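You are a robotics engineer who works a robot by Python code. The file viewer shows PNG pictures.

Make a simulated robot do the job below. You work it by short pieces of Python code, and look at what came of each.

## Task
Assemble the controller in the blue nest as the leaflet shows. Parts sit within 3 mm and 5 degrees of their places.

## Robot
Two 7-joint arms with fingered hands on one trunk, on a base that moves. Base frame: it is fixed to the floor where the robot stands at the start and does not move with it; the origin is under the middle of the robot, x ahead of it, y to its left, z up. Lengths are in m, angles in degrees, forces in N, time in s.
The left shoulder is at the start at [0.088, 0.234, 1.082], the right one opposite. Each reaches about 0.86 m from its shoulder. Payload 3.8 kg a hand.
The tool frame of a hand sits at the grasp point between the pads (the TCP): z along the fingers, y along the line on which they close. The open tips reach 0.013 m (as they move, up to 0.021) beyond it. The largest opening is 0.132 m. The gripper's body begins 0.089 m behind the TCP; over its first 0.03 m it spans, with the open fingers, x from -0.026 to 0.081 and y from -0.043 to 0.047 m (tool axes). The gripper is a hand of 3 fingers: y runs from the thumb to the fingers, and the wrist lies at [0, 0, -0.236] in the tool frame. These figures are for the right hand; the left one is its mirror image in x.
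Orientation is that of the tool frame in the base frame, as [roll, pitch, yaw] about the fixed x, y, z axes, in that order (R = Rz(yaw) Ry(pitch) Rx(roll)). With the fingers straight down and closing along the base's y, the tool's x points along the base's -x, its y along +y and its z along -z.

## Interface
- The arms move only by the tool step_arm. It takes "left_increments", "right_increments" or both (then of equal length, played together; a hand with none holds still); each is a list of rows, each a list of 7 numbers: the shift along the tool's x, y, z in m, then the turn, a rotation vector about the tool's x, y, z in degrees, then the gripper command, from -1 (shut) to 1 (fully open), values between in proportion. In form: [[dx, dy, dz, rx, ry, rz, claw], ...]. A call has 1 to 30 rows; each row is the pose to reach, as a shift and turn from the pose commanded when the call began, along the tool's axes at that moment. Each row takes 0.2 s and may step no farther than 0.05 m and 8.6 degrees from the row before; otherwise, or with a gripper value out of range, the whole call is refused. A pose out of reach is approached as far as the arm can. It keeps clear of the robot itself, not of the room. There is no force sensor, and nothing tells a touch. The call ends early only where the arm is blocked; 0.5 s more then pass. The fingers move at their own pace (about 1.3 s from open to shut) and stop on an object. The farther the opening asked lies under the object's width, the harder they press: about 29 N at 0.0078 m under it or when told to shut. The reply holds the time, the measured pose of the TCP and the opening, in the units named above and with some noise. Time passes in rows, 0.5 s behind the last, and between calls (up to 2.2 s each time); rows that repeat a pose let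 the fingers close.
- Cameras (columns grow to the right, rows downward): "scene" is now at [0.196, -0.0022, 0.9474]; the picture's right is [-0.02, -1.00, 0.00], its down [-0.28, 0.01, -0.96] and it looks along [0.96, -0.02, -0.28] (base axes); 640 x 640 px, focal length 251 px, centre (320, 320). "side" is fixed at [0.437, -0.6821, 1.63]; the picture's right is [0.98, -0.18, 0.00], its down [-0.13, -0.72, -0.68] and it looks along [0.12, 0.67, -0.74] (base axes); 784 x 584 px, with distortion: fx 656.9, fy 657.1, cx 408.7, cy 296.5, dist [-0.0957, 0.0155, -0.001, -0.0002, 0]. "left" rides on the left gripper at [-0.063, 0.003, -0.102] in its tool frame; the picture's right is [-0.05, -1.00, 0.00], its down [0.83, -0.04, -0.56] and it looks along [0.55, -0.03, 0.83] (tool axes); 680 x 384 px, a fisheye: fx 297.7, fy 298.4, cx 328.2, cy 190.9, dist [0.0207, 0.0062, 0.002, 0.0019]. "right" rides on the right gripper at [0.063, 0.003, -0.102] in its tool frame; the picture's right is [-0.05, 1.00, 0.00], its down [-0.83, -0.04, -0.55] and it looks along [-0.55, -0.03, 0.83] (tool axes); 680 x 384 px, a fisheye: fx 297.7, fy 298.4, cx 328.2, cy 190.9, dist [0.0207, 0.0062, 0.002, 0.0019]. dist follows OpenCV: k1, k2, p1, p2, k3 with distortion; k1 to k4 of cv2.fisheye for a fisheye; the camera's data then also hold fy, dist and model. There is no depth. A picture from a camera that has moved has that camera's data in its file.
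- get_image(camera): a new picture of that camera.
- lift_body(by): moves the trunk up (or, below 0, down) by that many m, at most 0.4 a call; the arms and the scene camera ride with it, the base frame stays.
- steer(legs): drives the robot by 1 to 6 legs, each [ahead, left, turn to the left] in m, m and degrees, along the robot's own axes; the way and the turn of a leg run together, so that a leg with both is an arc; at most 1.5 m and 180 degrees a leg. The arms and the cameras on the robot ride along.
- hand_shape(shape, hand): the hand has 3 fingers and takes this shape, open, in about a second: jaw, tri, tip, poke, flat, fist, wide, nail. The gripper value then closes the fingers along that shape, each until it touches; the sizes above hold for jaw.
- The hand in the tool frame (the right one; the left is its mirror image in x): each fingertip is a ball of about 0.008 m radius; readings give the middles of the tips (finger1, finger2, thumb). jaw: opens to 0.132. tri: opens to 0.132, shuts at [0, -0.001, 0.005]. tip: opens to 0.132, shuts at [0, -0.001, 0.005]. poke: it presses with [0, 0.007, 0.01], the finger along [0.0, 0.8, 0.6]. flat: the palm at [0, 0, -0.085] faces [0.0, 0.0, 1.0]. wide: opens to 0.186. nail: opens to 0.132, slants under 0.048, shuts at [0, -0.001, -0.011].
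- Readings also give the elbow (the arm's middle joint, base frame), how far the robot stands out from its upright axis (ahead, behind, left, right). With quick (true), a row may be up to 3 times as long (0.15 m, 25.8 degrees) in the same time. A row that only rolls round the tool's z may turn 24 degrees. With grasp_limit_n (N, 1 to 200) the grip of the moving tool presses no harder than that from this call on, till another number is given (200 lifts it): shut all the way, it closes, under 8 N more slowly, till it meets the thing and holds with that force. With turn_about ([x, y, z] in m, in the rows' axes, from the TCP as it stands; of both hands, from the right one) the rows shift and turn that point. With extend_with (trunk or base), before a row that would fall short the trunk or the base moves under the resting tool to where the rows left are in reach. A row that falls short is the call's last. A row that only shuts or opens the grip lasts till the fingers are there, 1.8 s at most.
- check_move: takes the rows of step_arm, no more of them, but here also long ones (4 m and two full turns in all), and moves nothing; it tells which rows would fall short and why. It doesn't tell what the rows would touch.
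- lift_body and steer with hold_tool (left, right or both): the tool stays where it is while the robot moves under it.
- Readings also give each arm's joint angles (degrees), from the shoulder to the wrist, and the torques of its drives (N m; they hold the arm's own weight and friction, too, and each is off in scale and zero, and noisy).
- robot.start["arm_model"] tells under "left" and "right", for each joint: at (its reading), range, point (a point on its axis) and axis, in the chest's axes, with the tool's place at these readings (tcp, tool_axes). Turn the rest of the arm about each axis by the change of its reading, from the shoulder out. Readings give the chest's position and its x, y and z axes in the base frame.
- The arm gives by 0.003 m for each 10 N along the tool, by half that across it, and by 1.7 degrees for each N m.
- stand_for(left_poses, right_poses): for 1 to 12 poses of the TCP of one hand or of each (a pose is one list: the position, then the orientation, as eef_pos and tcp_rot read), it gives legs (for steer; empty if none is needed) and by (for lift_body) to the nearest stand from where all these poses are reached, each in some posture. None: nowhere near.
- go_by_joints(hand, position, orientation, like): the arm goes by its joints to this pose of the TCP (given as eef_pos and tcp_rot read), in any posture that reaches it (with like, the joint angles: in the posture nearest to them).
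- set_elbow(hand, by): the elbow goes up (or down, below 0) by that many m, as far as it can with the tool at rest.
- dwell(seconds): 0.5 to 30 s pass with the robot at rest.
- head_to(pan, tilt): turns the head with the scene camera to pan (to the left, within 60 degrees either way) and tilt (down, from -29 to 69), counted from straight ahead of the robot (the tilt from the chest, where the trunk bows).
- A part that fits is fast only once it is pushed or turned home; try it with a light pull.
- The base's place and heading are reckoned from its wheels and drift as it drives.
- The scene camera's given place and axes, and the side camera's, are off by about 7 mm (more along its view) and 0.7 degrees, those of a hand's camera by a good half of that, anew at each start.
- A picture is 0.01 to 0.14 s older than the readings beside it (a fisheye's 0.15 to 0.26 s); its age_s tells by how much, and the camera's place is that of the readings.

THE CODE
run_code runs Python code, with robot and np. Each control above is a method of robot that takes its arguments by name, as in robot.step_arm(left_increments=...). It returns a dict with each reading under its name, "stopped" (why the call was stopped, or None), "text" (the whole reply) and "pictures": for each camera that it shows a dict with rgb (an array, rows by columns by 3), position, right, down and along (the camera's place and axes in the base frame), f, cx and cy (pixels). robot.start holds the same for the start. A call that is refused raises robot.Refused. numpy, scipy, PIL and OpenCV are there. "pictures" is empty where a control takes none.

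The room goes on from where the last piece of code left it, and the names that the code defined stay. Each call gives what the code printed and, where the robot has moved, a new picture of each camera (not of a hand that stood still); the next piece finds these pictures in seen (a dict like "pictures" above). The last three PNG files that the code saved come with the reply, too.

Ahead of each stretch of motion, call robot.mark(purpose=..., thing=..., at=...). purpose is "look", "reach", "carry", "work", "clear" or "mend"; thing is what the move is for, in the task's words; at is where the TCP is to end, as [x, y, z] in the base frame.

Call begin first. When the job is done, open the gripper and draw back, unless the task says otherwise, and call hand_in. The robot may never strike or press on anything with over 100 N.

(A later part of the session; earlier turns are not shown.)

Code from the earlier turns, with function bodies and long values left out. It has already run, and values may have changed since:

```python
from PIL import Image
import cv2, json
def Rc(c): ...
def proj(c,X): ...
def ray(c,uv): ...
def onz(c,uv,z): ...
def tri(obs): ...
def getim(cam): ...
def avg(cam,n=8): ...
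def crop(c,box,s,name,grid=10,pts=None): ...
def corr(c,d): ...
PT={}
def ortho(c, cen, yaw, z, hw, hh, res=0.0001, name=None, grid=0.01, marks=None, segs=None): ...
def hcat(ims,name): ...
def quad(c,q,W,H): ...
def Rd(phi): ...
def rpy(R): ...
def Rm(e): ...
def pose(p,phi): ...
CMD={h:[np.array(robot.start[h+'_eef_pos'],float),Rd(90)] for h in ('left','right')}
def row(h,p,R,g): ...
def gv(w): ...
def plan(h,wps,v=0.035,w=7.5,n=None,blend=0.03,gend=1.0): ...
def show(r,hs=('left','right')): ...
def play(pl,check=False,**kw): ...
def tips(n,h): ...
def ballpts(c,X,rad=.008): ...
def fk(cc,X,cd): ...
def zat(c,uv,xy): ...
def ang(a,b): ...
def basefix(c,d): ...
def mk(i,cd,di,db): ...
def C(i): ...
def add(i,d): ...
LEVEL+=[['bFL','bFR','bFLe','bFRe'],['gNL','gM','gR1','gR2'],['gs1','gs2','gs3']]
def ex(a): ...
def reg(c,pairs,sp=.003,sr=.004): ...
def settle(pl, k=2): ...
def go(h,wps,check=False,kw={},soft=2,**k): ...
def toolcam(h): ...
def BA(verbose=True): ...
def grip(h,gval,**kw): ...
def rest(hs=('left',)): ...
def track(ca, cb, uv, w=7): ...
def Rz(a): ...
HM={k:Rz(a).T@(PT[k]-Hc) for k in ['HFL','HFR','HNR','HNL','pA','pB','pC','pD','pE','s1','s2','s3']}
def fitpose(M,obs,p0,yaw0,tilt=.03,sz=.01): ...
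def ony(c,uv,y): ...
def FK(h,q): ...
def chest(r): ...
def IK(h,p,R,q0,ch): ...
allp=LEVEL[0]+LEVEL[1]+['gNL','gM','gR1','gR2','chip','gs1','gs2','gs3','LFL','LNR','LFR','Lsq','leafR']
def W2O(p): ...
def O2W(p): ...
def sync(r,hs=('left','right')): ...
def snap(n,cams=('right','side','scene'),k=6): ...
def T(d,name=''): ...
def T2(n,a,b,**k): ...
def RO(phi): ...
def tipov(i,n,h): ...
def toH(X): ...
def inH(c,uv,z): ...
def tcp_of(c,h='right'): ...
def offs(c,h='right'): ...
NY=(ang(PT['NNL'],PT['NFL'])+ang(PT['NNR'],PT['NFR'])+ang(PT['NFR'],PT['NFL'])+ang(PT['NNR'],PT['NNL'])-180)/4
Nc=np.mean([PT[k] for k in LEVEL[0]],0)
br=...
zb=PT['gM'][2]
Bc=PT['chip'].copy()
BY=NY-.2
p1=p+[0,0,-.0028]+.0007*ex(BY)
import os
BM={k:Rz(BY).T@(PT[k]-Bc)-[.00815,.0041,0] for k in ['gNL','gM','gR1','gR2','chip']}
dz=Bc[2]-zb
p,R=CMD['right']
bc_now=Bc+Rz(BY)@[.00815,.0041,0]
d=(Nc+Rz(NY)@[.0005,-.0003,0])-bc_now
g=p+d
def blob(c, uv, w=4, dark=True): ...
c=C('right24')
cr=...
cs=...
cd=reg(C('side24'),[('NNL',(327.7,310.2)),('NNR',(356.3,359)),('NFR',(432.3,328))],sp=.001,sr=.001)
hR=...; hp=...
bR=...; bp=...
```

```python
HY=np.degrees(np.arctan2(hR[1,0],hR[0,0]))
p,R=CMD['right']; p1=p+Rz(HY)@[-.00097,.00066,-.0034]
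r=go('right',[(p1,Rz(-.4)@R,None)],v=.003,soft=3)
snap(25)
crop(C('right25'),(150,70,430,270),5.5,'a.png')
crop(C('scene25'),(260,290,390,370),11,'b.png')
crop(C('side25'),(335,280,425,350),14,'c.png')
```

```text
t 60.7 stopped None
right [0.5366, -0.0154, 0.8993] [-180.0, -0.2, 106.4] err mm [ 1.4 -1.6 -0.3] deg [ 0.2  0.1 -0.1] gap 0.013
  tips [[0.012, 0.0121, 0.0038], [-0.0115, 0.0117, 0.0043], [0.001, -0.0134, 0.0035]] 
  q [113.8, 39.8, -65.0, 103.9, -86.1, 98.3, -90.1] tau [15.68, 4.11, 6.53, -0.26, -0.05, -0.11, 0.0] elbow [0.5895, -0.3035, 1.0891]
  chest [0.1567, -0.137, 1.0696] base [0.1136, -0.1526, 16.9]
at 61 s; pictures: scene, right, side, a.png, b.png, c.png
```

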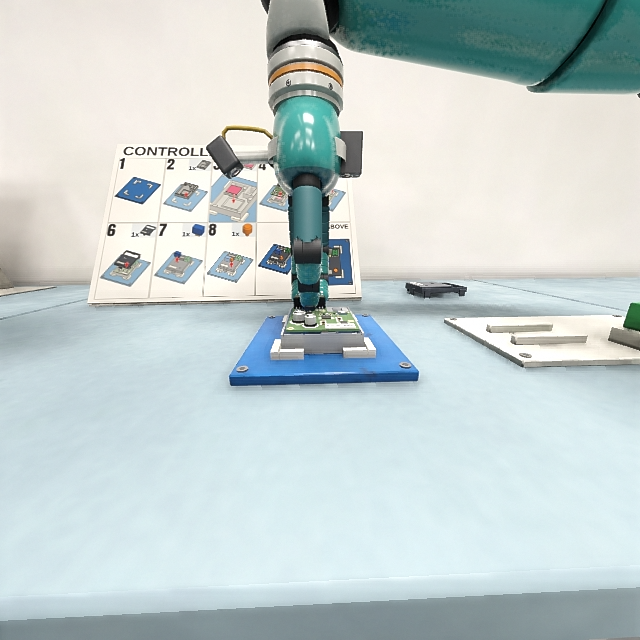

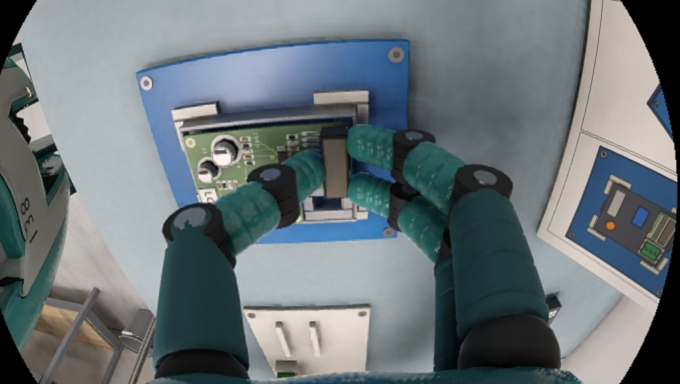

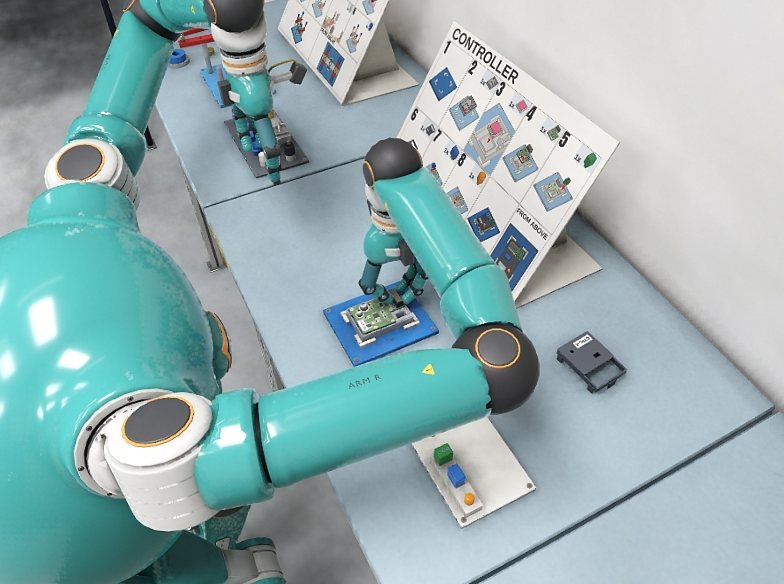

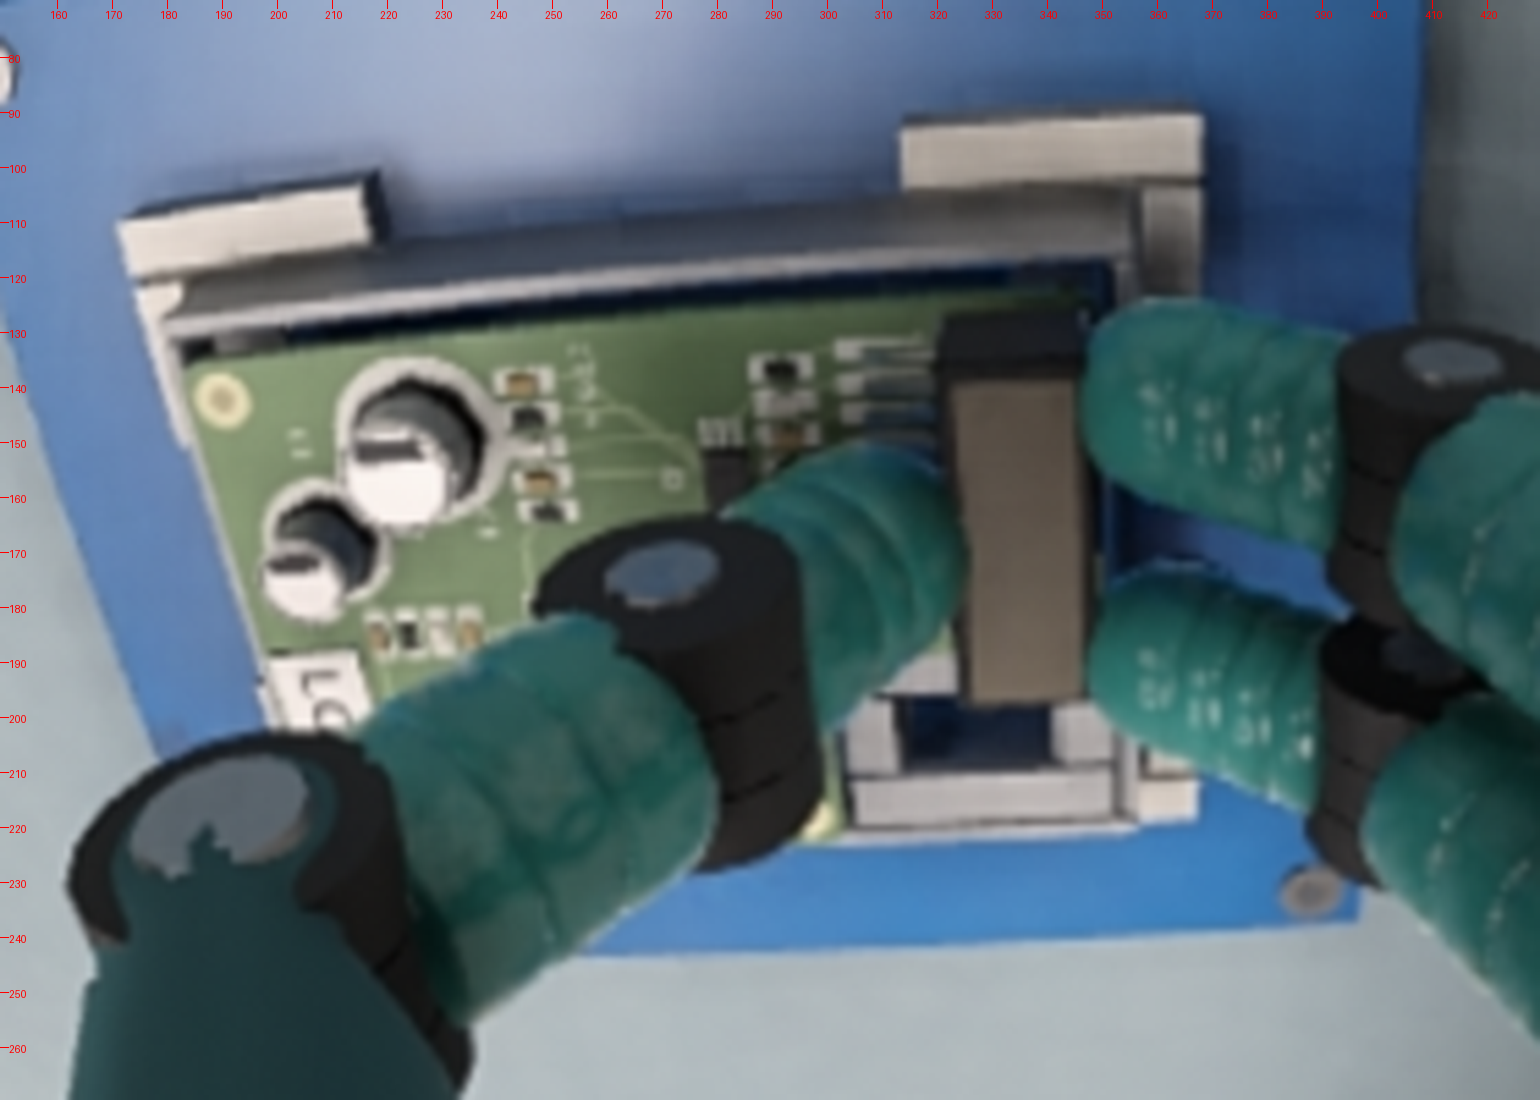

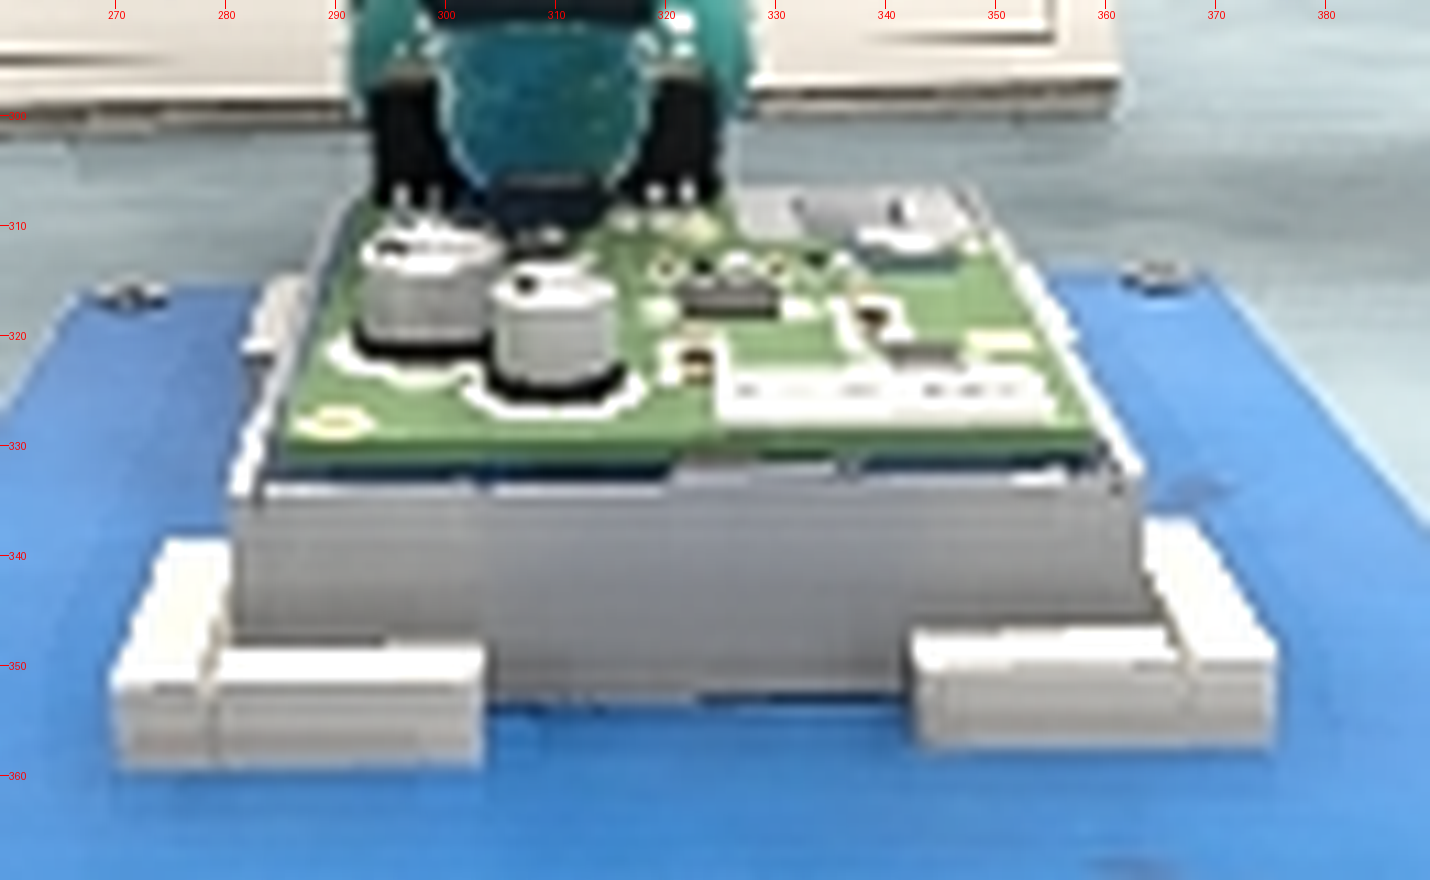

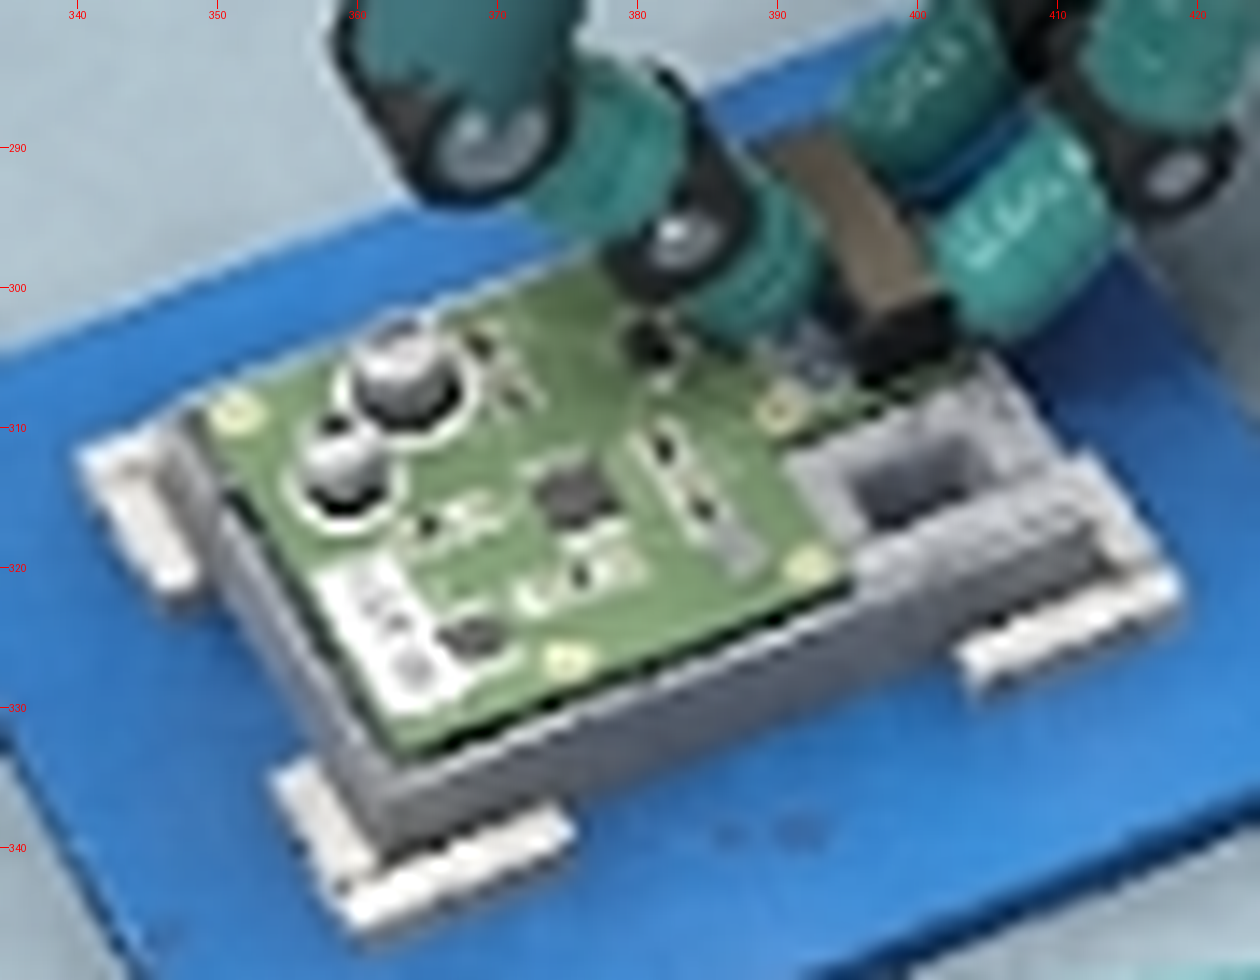

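```python
c=C('right25')
cr=reg(c,[('NNL',blob(c,(146,82.5),4)),('NFL',blob(c,(395.5,54.5),5)),('NFR',blob(c,(387.7,231.7),3)),('bFL',(368.3,90.3)),('bFLe',(313.2,92.8)),('bFR',(367,218.3))],sr=.003)
cs=reg(C('scene25'),[('NNL',(241.8,368.2)),('NNR',(404.8,364.3)),('NFL',(271.2,316.2)),('NFR',(365,314.6))],sp=.001,sr=.002)
hp,hR=fitpose(HM,[(cr,'HFL',(178,127.3)),(cr,'HFR',(355.8,113.7)),(cr,'HNR',(356.2,221)),(cr,[.039,-.0273,0],(351.2,218)),(cs,'HFL',(280.3,334.8)),(cs,'HNL',(363.6,332.6)),(cd,'HNL',(362,335.8))],Nc+[0,0,.0148],17.2,tilt=.002)
bp,bR=fitpose(BM,[(cr,'gNL',(190,142.4)),(cr,'cNL',(323,139)),(cr,'cFL',(345.2,138)),(cr,'cFR',(346.7,196.7)),(cr,'cNR',(326,197.2)),(cr,'gR1',(297.5,218.5)),
 (cs,'gNL',(290,327.9)),(cs,'gR2',(350.4,320.3)),(cs,'gM',(322.6,310.2)),(cd,'gNL',(351.4,309)),(cd,'gM',(390.1,308.8)),(cd,'gR1',(392.2,319.8)),(cd,'gR2',(375.1,326.6)),(cd,'chip',(375.6,314.8))],Nc+[0,0,.02],17.2)
e=toH(bp); print('board in housing',e*1000)
assert np.abs(e[:2]).max()<.0009
p,R=CMD['right']; p1=p-hR@[e[0],e[1],0]*.8; 
dn=e[2]-.0016+.0045
r=play({'right':[(p1+[0,0,-z*dn],R,-1.) for z in (.08,.3,.6,.85,.97,1)]})
snap(26)
crop(C('right26'),(150,70,430,270),5.5,'a.png')
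crop(C('scene26'),(260,290,390,370),11,'b.png')
```

```text
shift [-0.5 -0.6  0.7] [-0.03  0.03  0.04] res 0.4
shift [-0.1  0.3  0. ] [-0.01 -0.01 -0.01] res 0.2
pos [ 0.5085 -0.0351  0.8838] tilt [-0.02 -0.09] yaw 16.62 res px [ 1.3  0.8 -0.6  0.2 -0.5 -0.4 -0.2 -0.4 -0.1 -1.1 -0.8 -0.1 -0.1 -0.1]
pos [ 0.5087 -0.0356  0.8863] tilt [-0.11  0.06] yaw 16.53 res px [ 0.7 -0.2 -0.7  1.   0.2 -0.6  0.3 -0.3  0.4 -0.  -1.  -0.6  0.3 -0.2  0.3 -0.4  0.3 -0.3 -0.1  0.1  0.  -0.1  0.2 -0.1 -0.2 -0.2 -0.1  0.1]
board in housing [ 0.0592 -0.5559  2.5631]
t 62.0 stopped None
right [0.5346, -0.0132, 0.8947] [179.9, -0.2, 106.4] err mm [-0.4  0.2  0.6] deg [ 0.2 -0.  -0.1] gap 0.013
  tips [[0.012, 0.0121, 0.0038], [-0.0115, 0.0117, 0.0043], [0.001, -0.0134, 0.0035]] 
  q [113.5, 39.6, -65.3, 103.8, -86.6, 98.0, -90.1] tau [14.78, 3.95, 5.8, -0.21, 0.08, -0.07, 0.04] elbow [0.5918, -0.3059, 1.0876]
  chest [0.1566, -0.137, 1.0697] base [0.1136, -0.1526, 16.9]
at 62 s; pictures: scene, right, side, a.png, b.png
```

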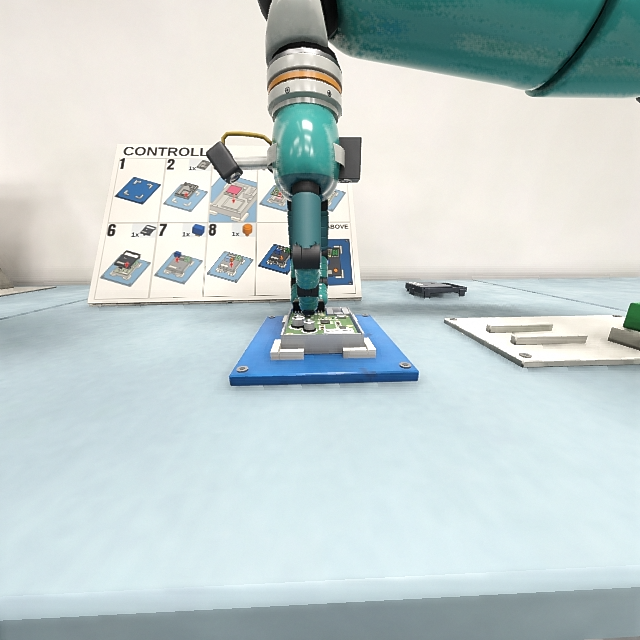

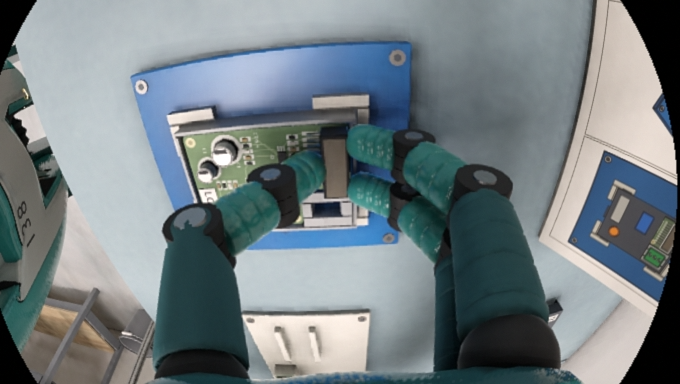

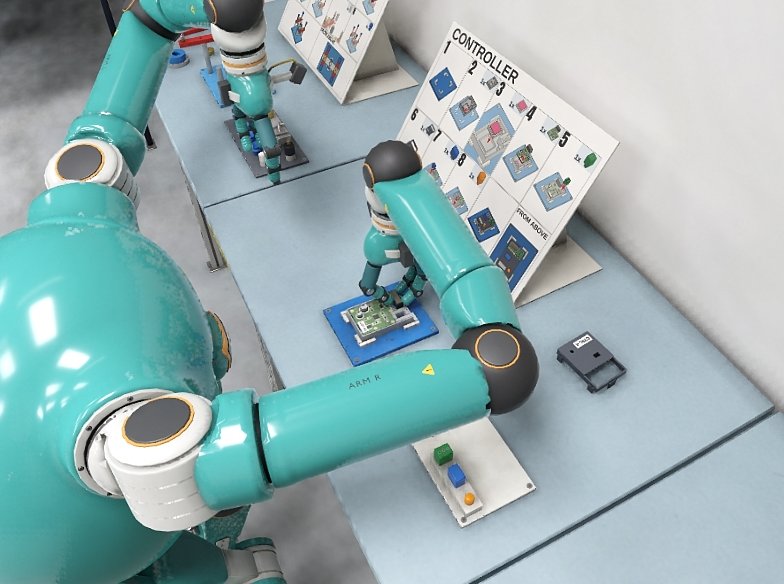

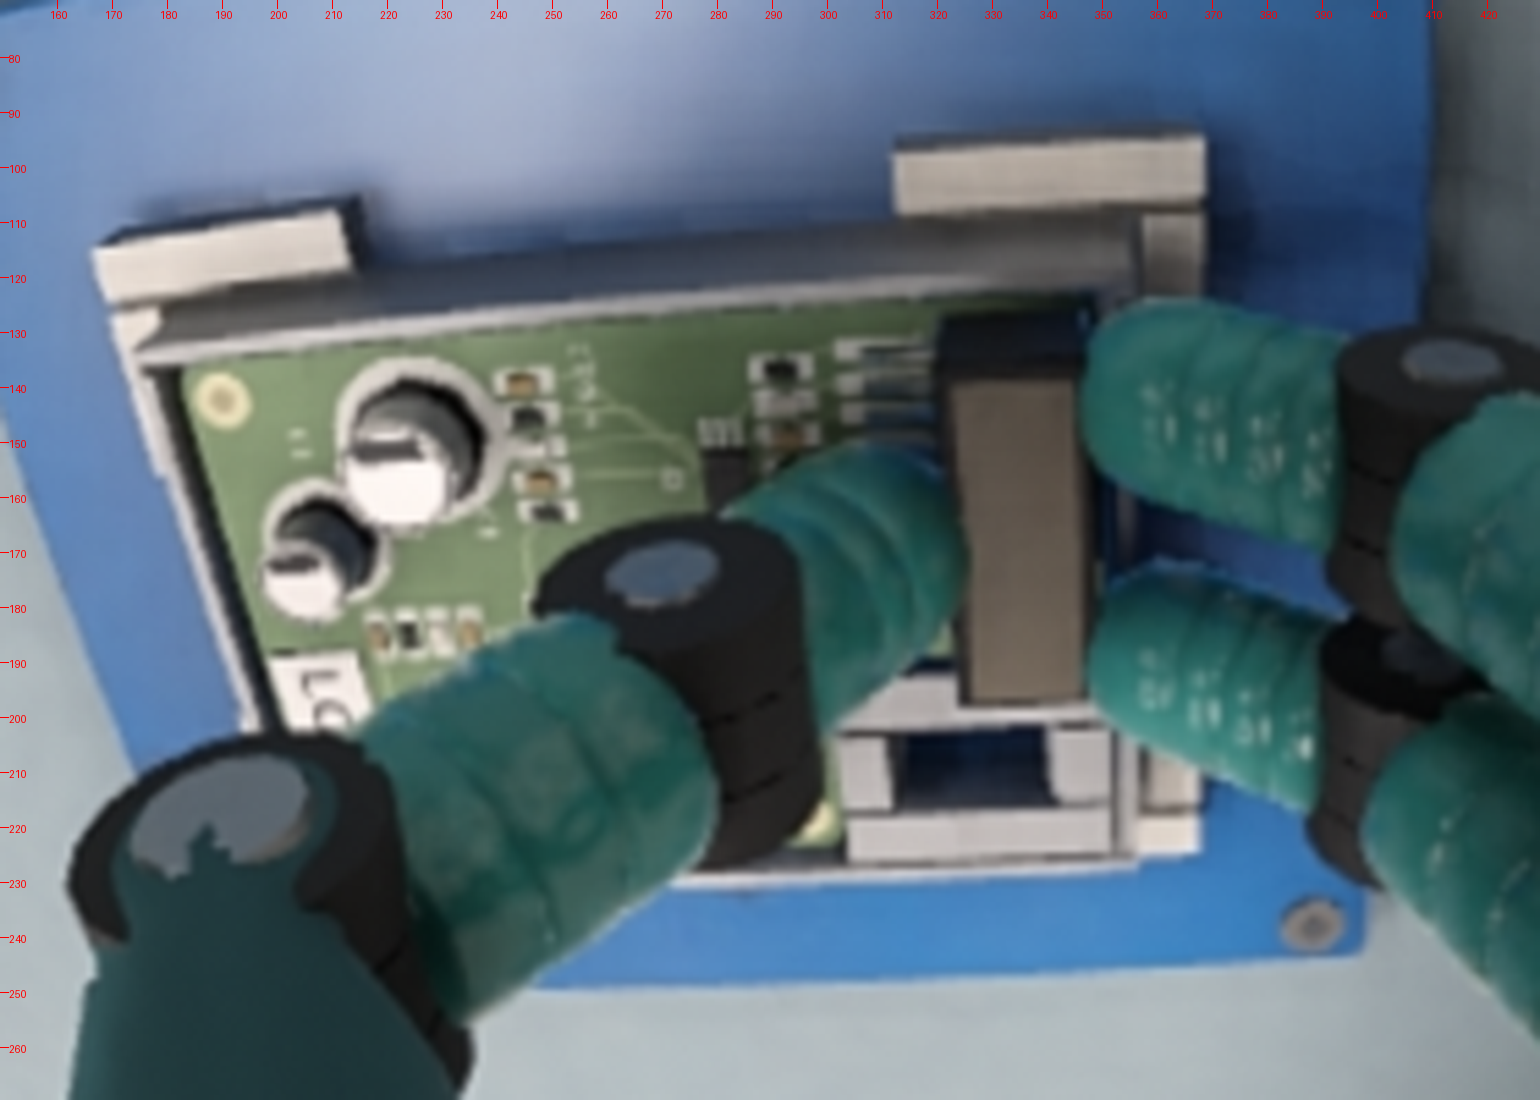

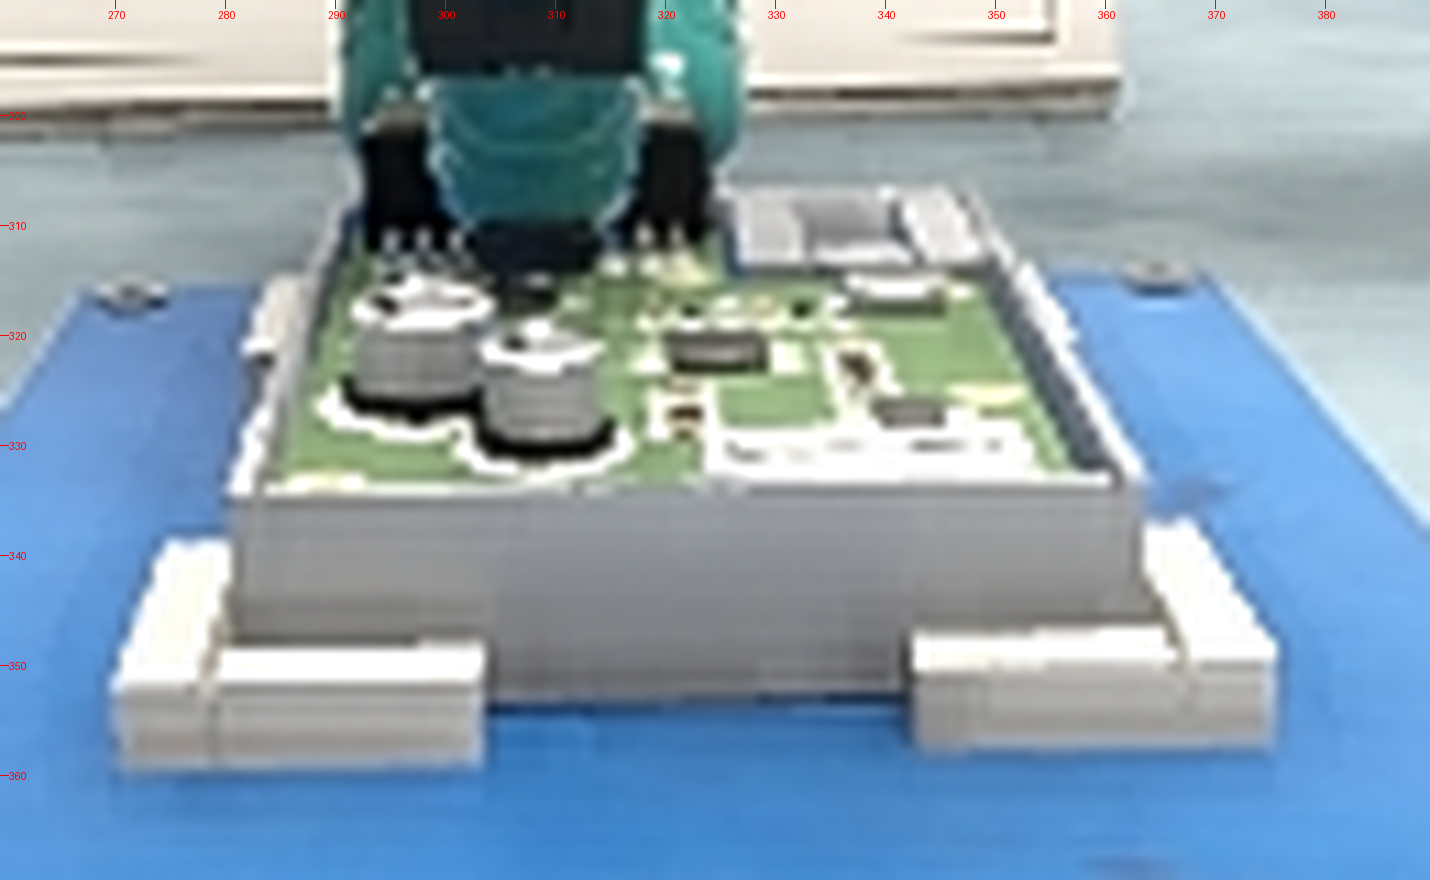

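```python
p,R=CMD['right']; p1=p+[0,0,-.0009]
robot.mark(purpose='clear',thing='circuit board',at=list(p1+[0,0,.03]))
r=play({'right':[(p1,R,-1.),(p1,R,gv(.024))]})
snap(27)
crop(C('right27'),(150,70,430,270),5,'b.png')
crop(C('scene27'),(260,290,390,370),10,'c.png')
GC=np.mean([PT[k] for k in ['gs1','gs2','gs3']],0); print(GC)
o_tray=np.array([.0011,-.0014,0])
g=GC-o_tray+.0015*ex(NY); g[2]=.918
robot.mark(purpose='reach',thing='green terminal block',at=[g[0],g[1],.8975])
r=go('right',[(p1+[0,0,.036],None,gv(.03)),([g[0],g[1]+.015,.932],RO(NY),gv(.036)),(g,None,None)],v=.035,blend=.015,soft=3)
snap(28)
c=C('right28')
crop(c,(220,60,440,240),6,'a.png',pts=proj(c,[PT[k] for k in allp]))
```

```text
t 63.5 stopped None
right [0.5347, -0.0137, 0.8959] [-180.0, -0.2, 106.4] err mm [-0.3 -0.3  2.7] deg [ 0.2  0.1 -0.1] gap 0.0236
  tips [[0.012, 0.0172, 0.0048], [-0.0124, 0.0175, 0.0052], [-0.0001, -0.0179, 0.0015]] 
  q [113.4, 39.6, -65.3, 103.8, -86.6, 97.9, -90.2] tau [14.61, 3.52, 5.37, -0.24, 0.12, -0.03, 0.01] elbow [0.5903, -0.309, 1.0868]
  chest [0.1567, -0.137, 1.0696] base [0.1136, -0.1526, 16.9]
[ 0.552  -0.2874  0.8987]
t 66.4 stopped None
right [0.5524, -0.2862, 0.917] [179.8, 0.1, 107.1] err mm [ 0.1 -0.6 -1. ] deg [-0.  -0.2  0. ] gap 0.0339
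  tips [[0.0123, 0.0243, 0.0061], [-0.0109, 0.0255, 0.0054], [-0.0003, -0.027, 0.0044]] 
  q [94.9, 91.9, -50.1, 133.1, -74.5, 93.7, -113.2] tau [8.73, 6.17, 5.42, -1.45, -0.07, -0.07, 0.03] elbow [0.4938, -0.5749, 1.1265]
  chest [0.1546, -0.1361, 1.0699] base [0.1136, -0.1526, 16.9]
at 66 s; pictures: scene, right, side, b.png, c.png, a.png
```

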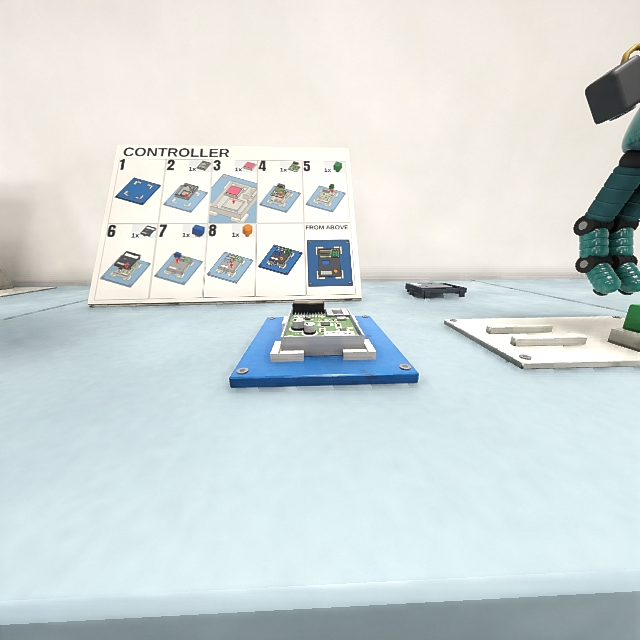

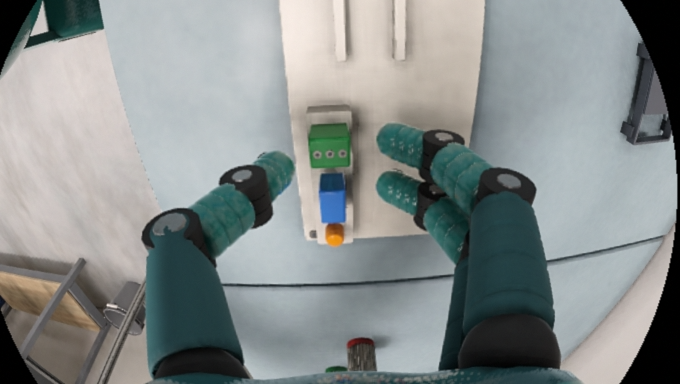

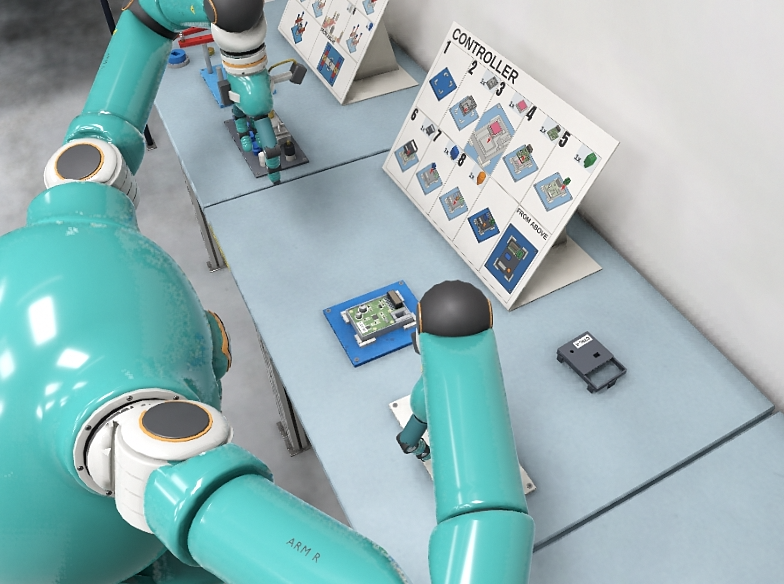

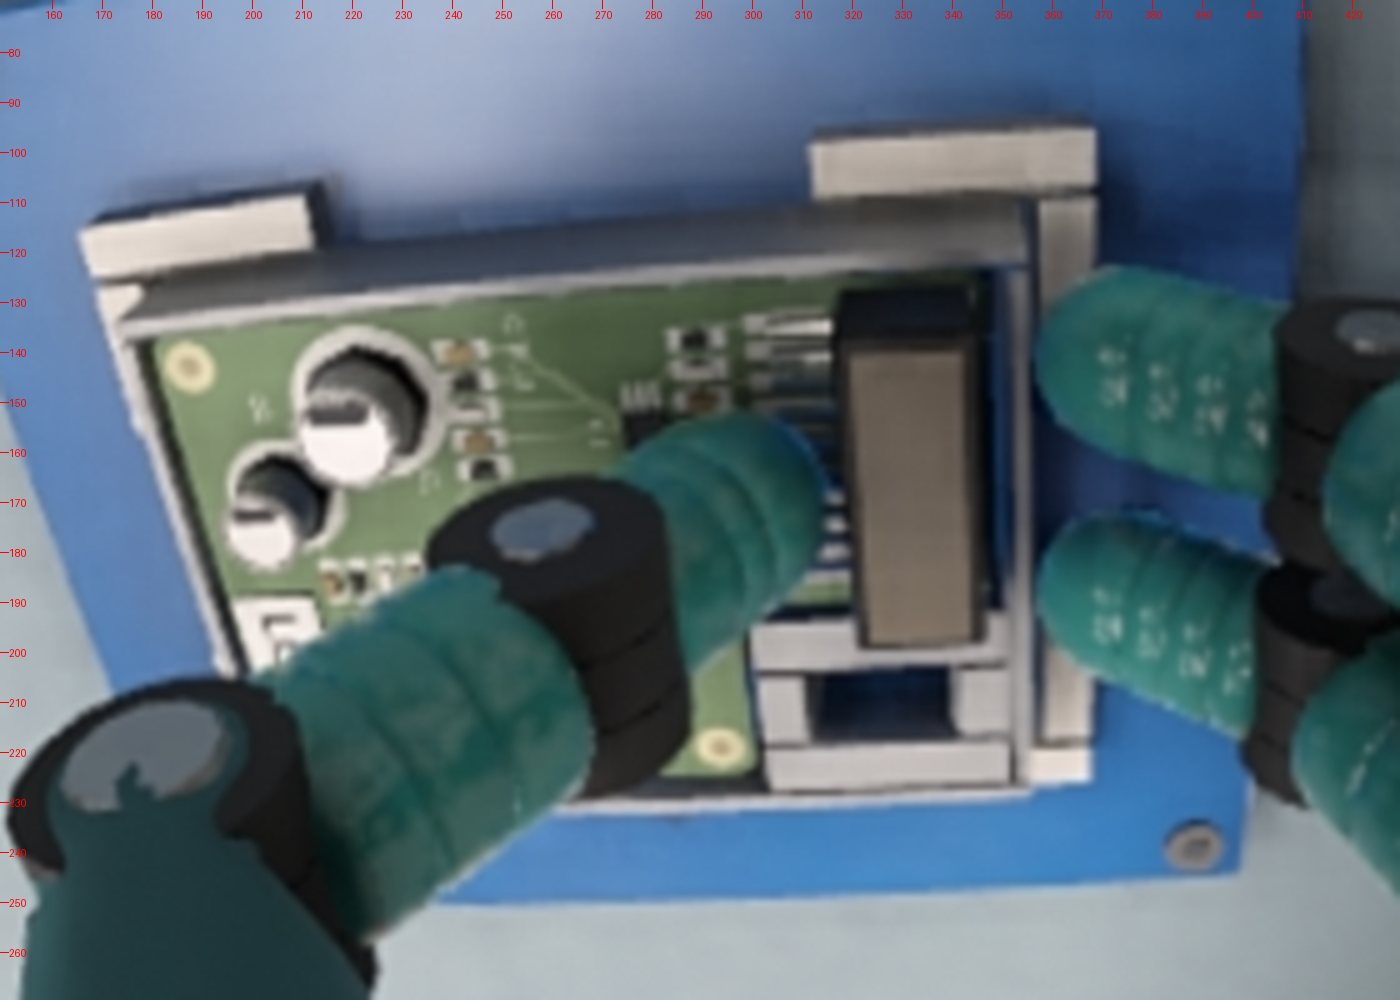

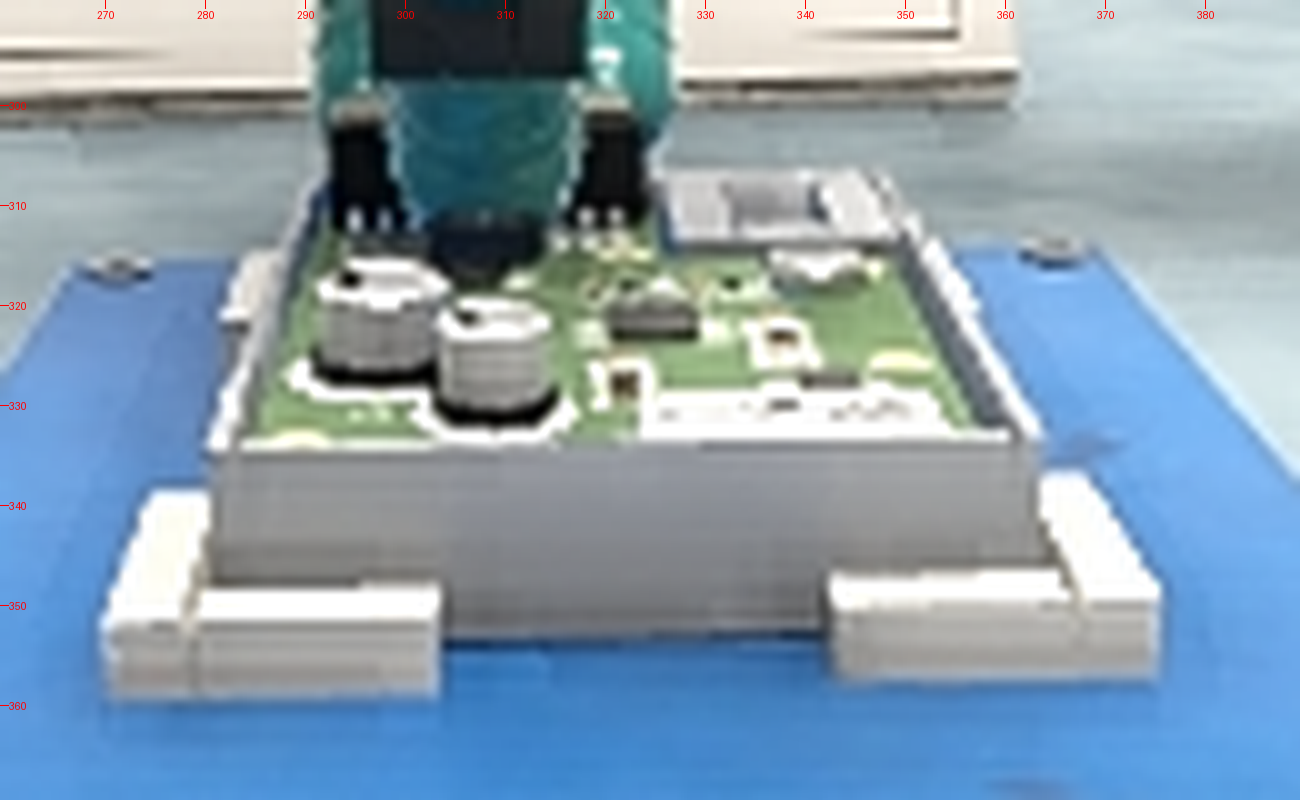

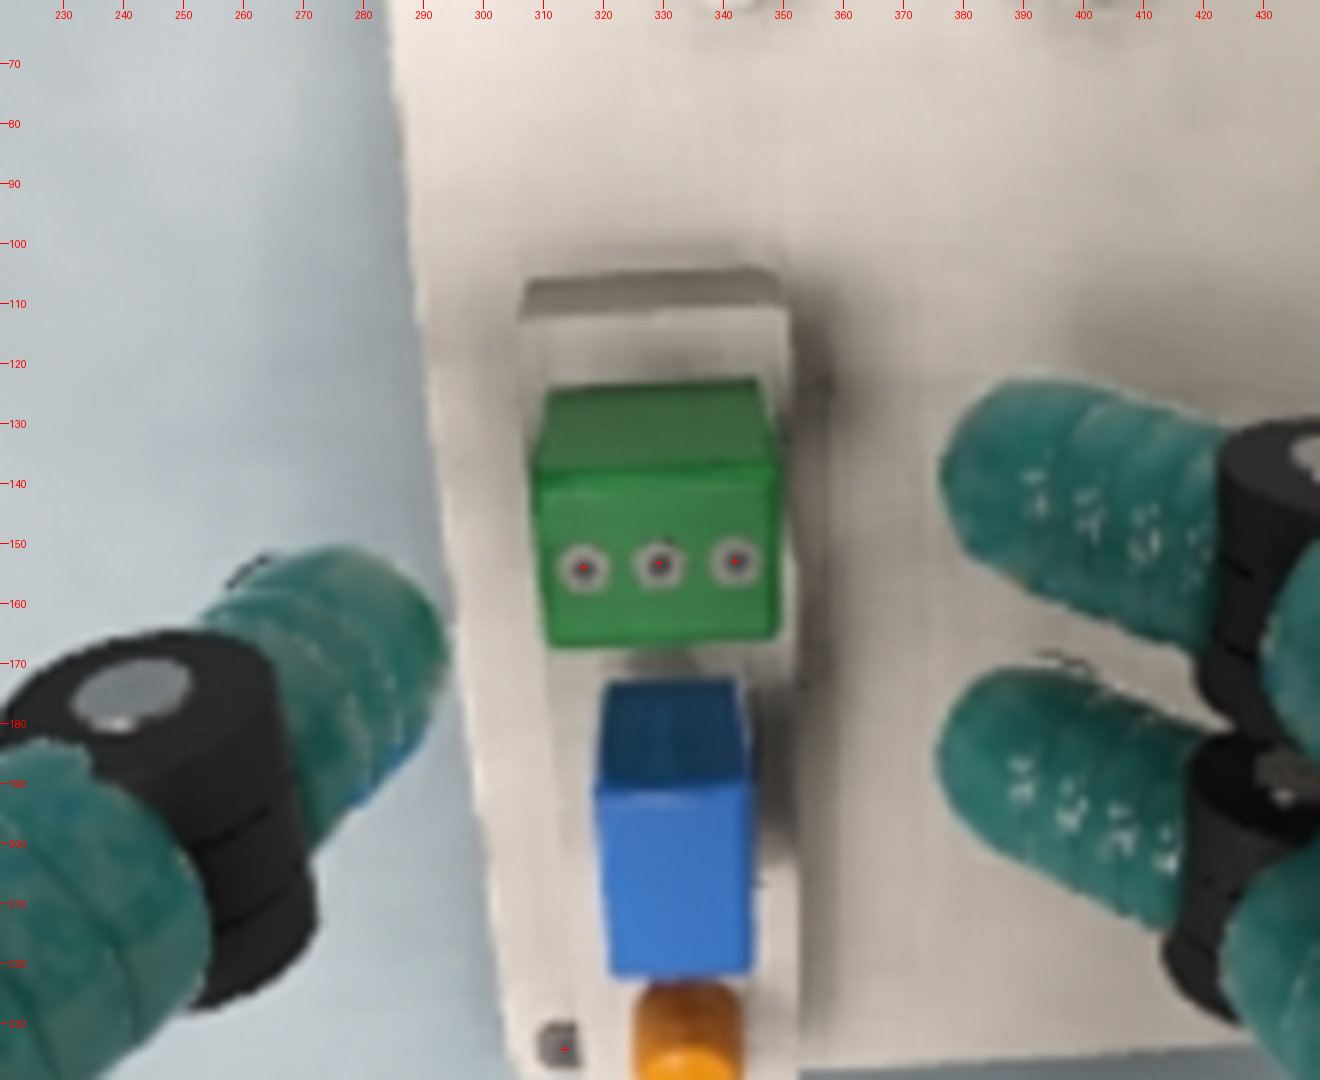

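```python
c=C('right28')
cr=reg(c,[('gs1',blob(c,(316.9,154.3),2)),('gs2',blob(c,(329.5,153.5),2)),('gs3',blob(c,(342.1,152.9),2)),('TNR',(313.2,233.8))],sp=.001,sr=.002)
o,rv=offs(cr)
gt=onz(cr,[(308,138.7),(349.7,136.7),(349.2,165.5),(310.5,167.3)],GC[2]-.0005); print(gt.mean(0),GC,[np.linalg.norm(gt[i]-gt[i-1]) for i in range(4)],ang(gt[0],gt[1]),ang(gt[3],gt[2]))
g=GC-o+.0005*ex(NY); g[2]=.8975
r=go('right',[(g,None,gv(.031))],v=.007,soft=1)
r=grip('right',-1.,grasp_limit_n=12)
snap(29,('right',),3)
p,R=CMD['right']
robot.mark(purpose='carry',thing='green terminal block',at=[.539,-.043,.902])
r=play({'right':[(p+[0,0,z],R,-1.) for z in (.002,.007,.014,.021,.025)]})
snap(30,('right','scene'),4)
crop(C('right29'),(240,100,440,240),4,'t1.png'); crop(C('right30'),(240,100,440,240),4,'t2.png')
hcat([Image.open('t1.png'),Image.open('t2.png')],'a.png'); os.remove('t1.png'); os.remove('t2.png')
```

```text
shift [-0.3  0.3  0.3] [-0.04  0.04 -0.03] res 0.5
true tcp [ 0.5538 -0.2862  0.9182] minus cmd mm [ 1.4 -0.6  0.2] deg [-0.02 -0.14  0.19]
[ 0.5518 -0.287   0.8982] [ 0.552  -0.2874  0.8987] [0.015257124068470369, 0.019398440326728432, 0.015259303774281628, 0.01895893299669581] 17.227275385460057 17.24414250173729
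t 67.7 stopped None
right [0.5512, -0.2868, 0.8973] [179.8, 0.1, 107.1] err mm [ 0.2 -0.2 -0.2] deg [-0.  -0.2  0. ] gap 0.0301
  tips [[0.0118, 0.0227, 0.0061], [-0.0117, 0.0243, 0.0047], [0.0002, -0.0249, 0.004]] 
  q [92.1, 91.9, -51.1, 134.3, -77.5, 91.4, -113.0] tau [8.4, 6.99, 5.21, -1.53, -0.01, -0.06, -0.04] elbow [0.4886, -0.5788, 1.1194]
  chest [0.1547, -0.136, 1.0699] base [0.1136, -0.1526, 16.9]
t 68.8 stopped None
right [0.5513, -0.287, 0.8975] [179.8, 0.1, 107.0] err mm [ 0.3 -0.4 -0. ] deg [-0.  -0.2 -0.1] gap 0.0145
  tips [[0.0116, 0.0148, 0.0046], [-0.0122, 0.0134, 0.0046], [0.0002, -0.0174, 0.0041]] 
  q [92.1, 92.0, -51.1, 134.3, -77.4, 91.4, -113.1] tau [8.22, 6.28, 5.07, -1.11, -0.07, -0.07, 0.03] elbow [0.4886, -0.5788, 1.1194]
  chest [0.1547, -0.1361, 1.0699] base [0.1136, -0.1526, 16.9]
t 70.3 stopped None
right [0.5517, -0.2875, 0.9218] [179.8, 0.1, 107.1] err mm [ 0.7 -0.9 -0.7] deg [-0.  -0.2  0. ] gap 0.0129
  tips [[0.0118, 0.0159, 0.0066], [-0.0121, 0.0115, 0.0041], [0.0, -0.0144, 0.0035]] 
  q [97.7, 93.0, -51.9, 133.2, -73.1, 93.6, -113.5] tau [8.42, 5.48, 5.15, -1.6, -0.06, -0.12, 0.04] elbow [0.4884, -0.5796, 1.13]
  chest [0.1565, -0.1371, 1.0687] base [0.1136, -0.1526, 16.9]
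at 70 s; pictures: scene, right, side, a.png
```

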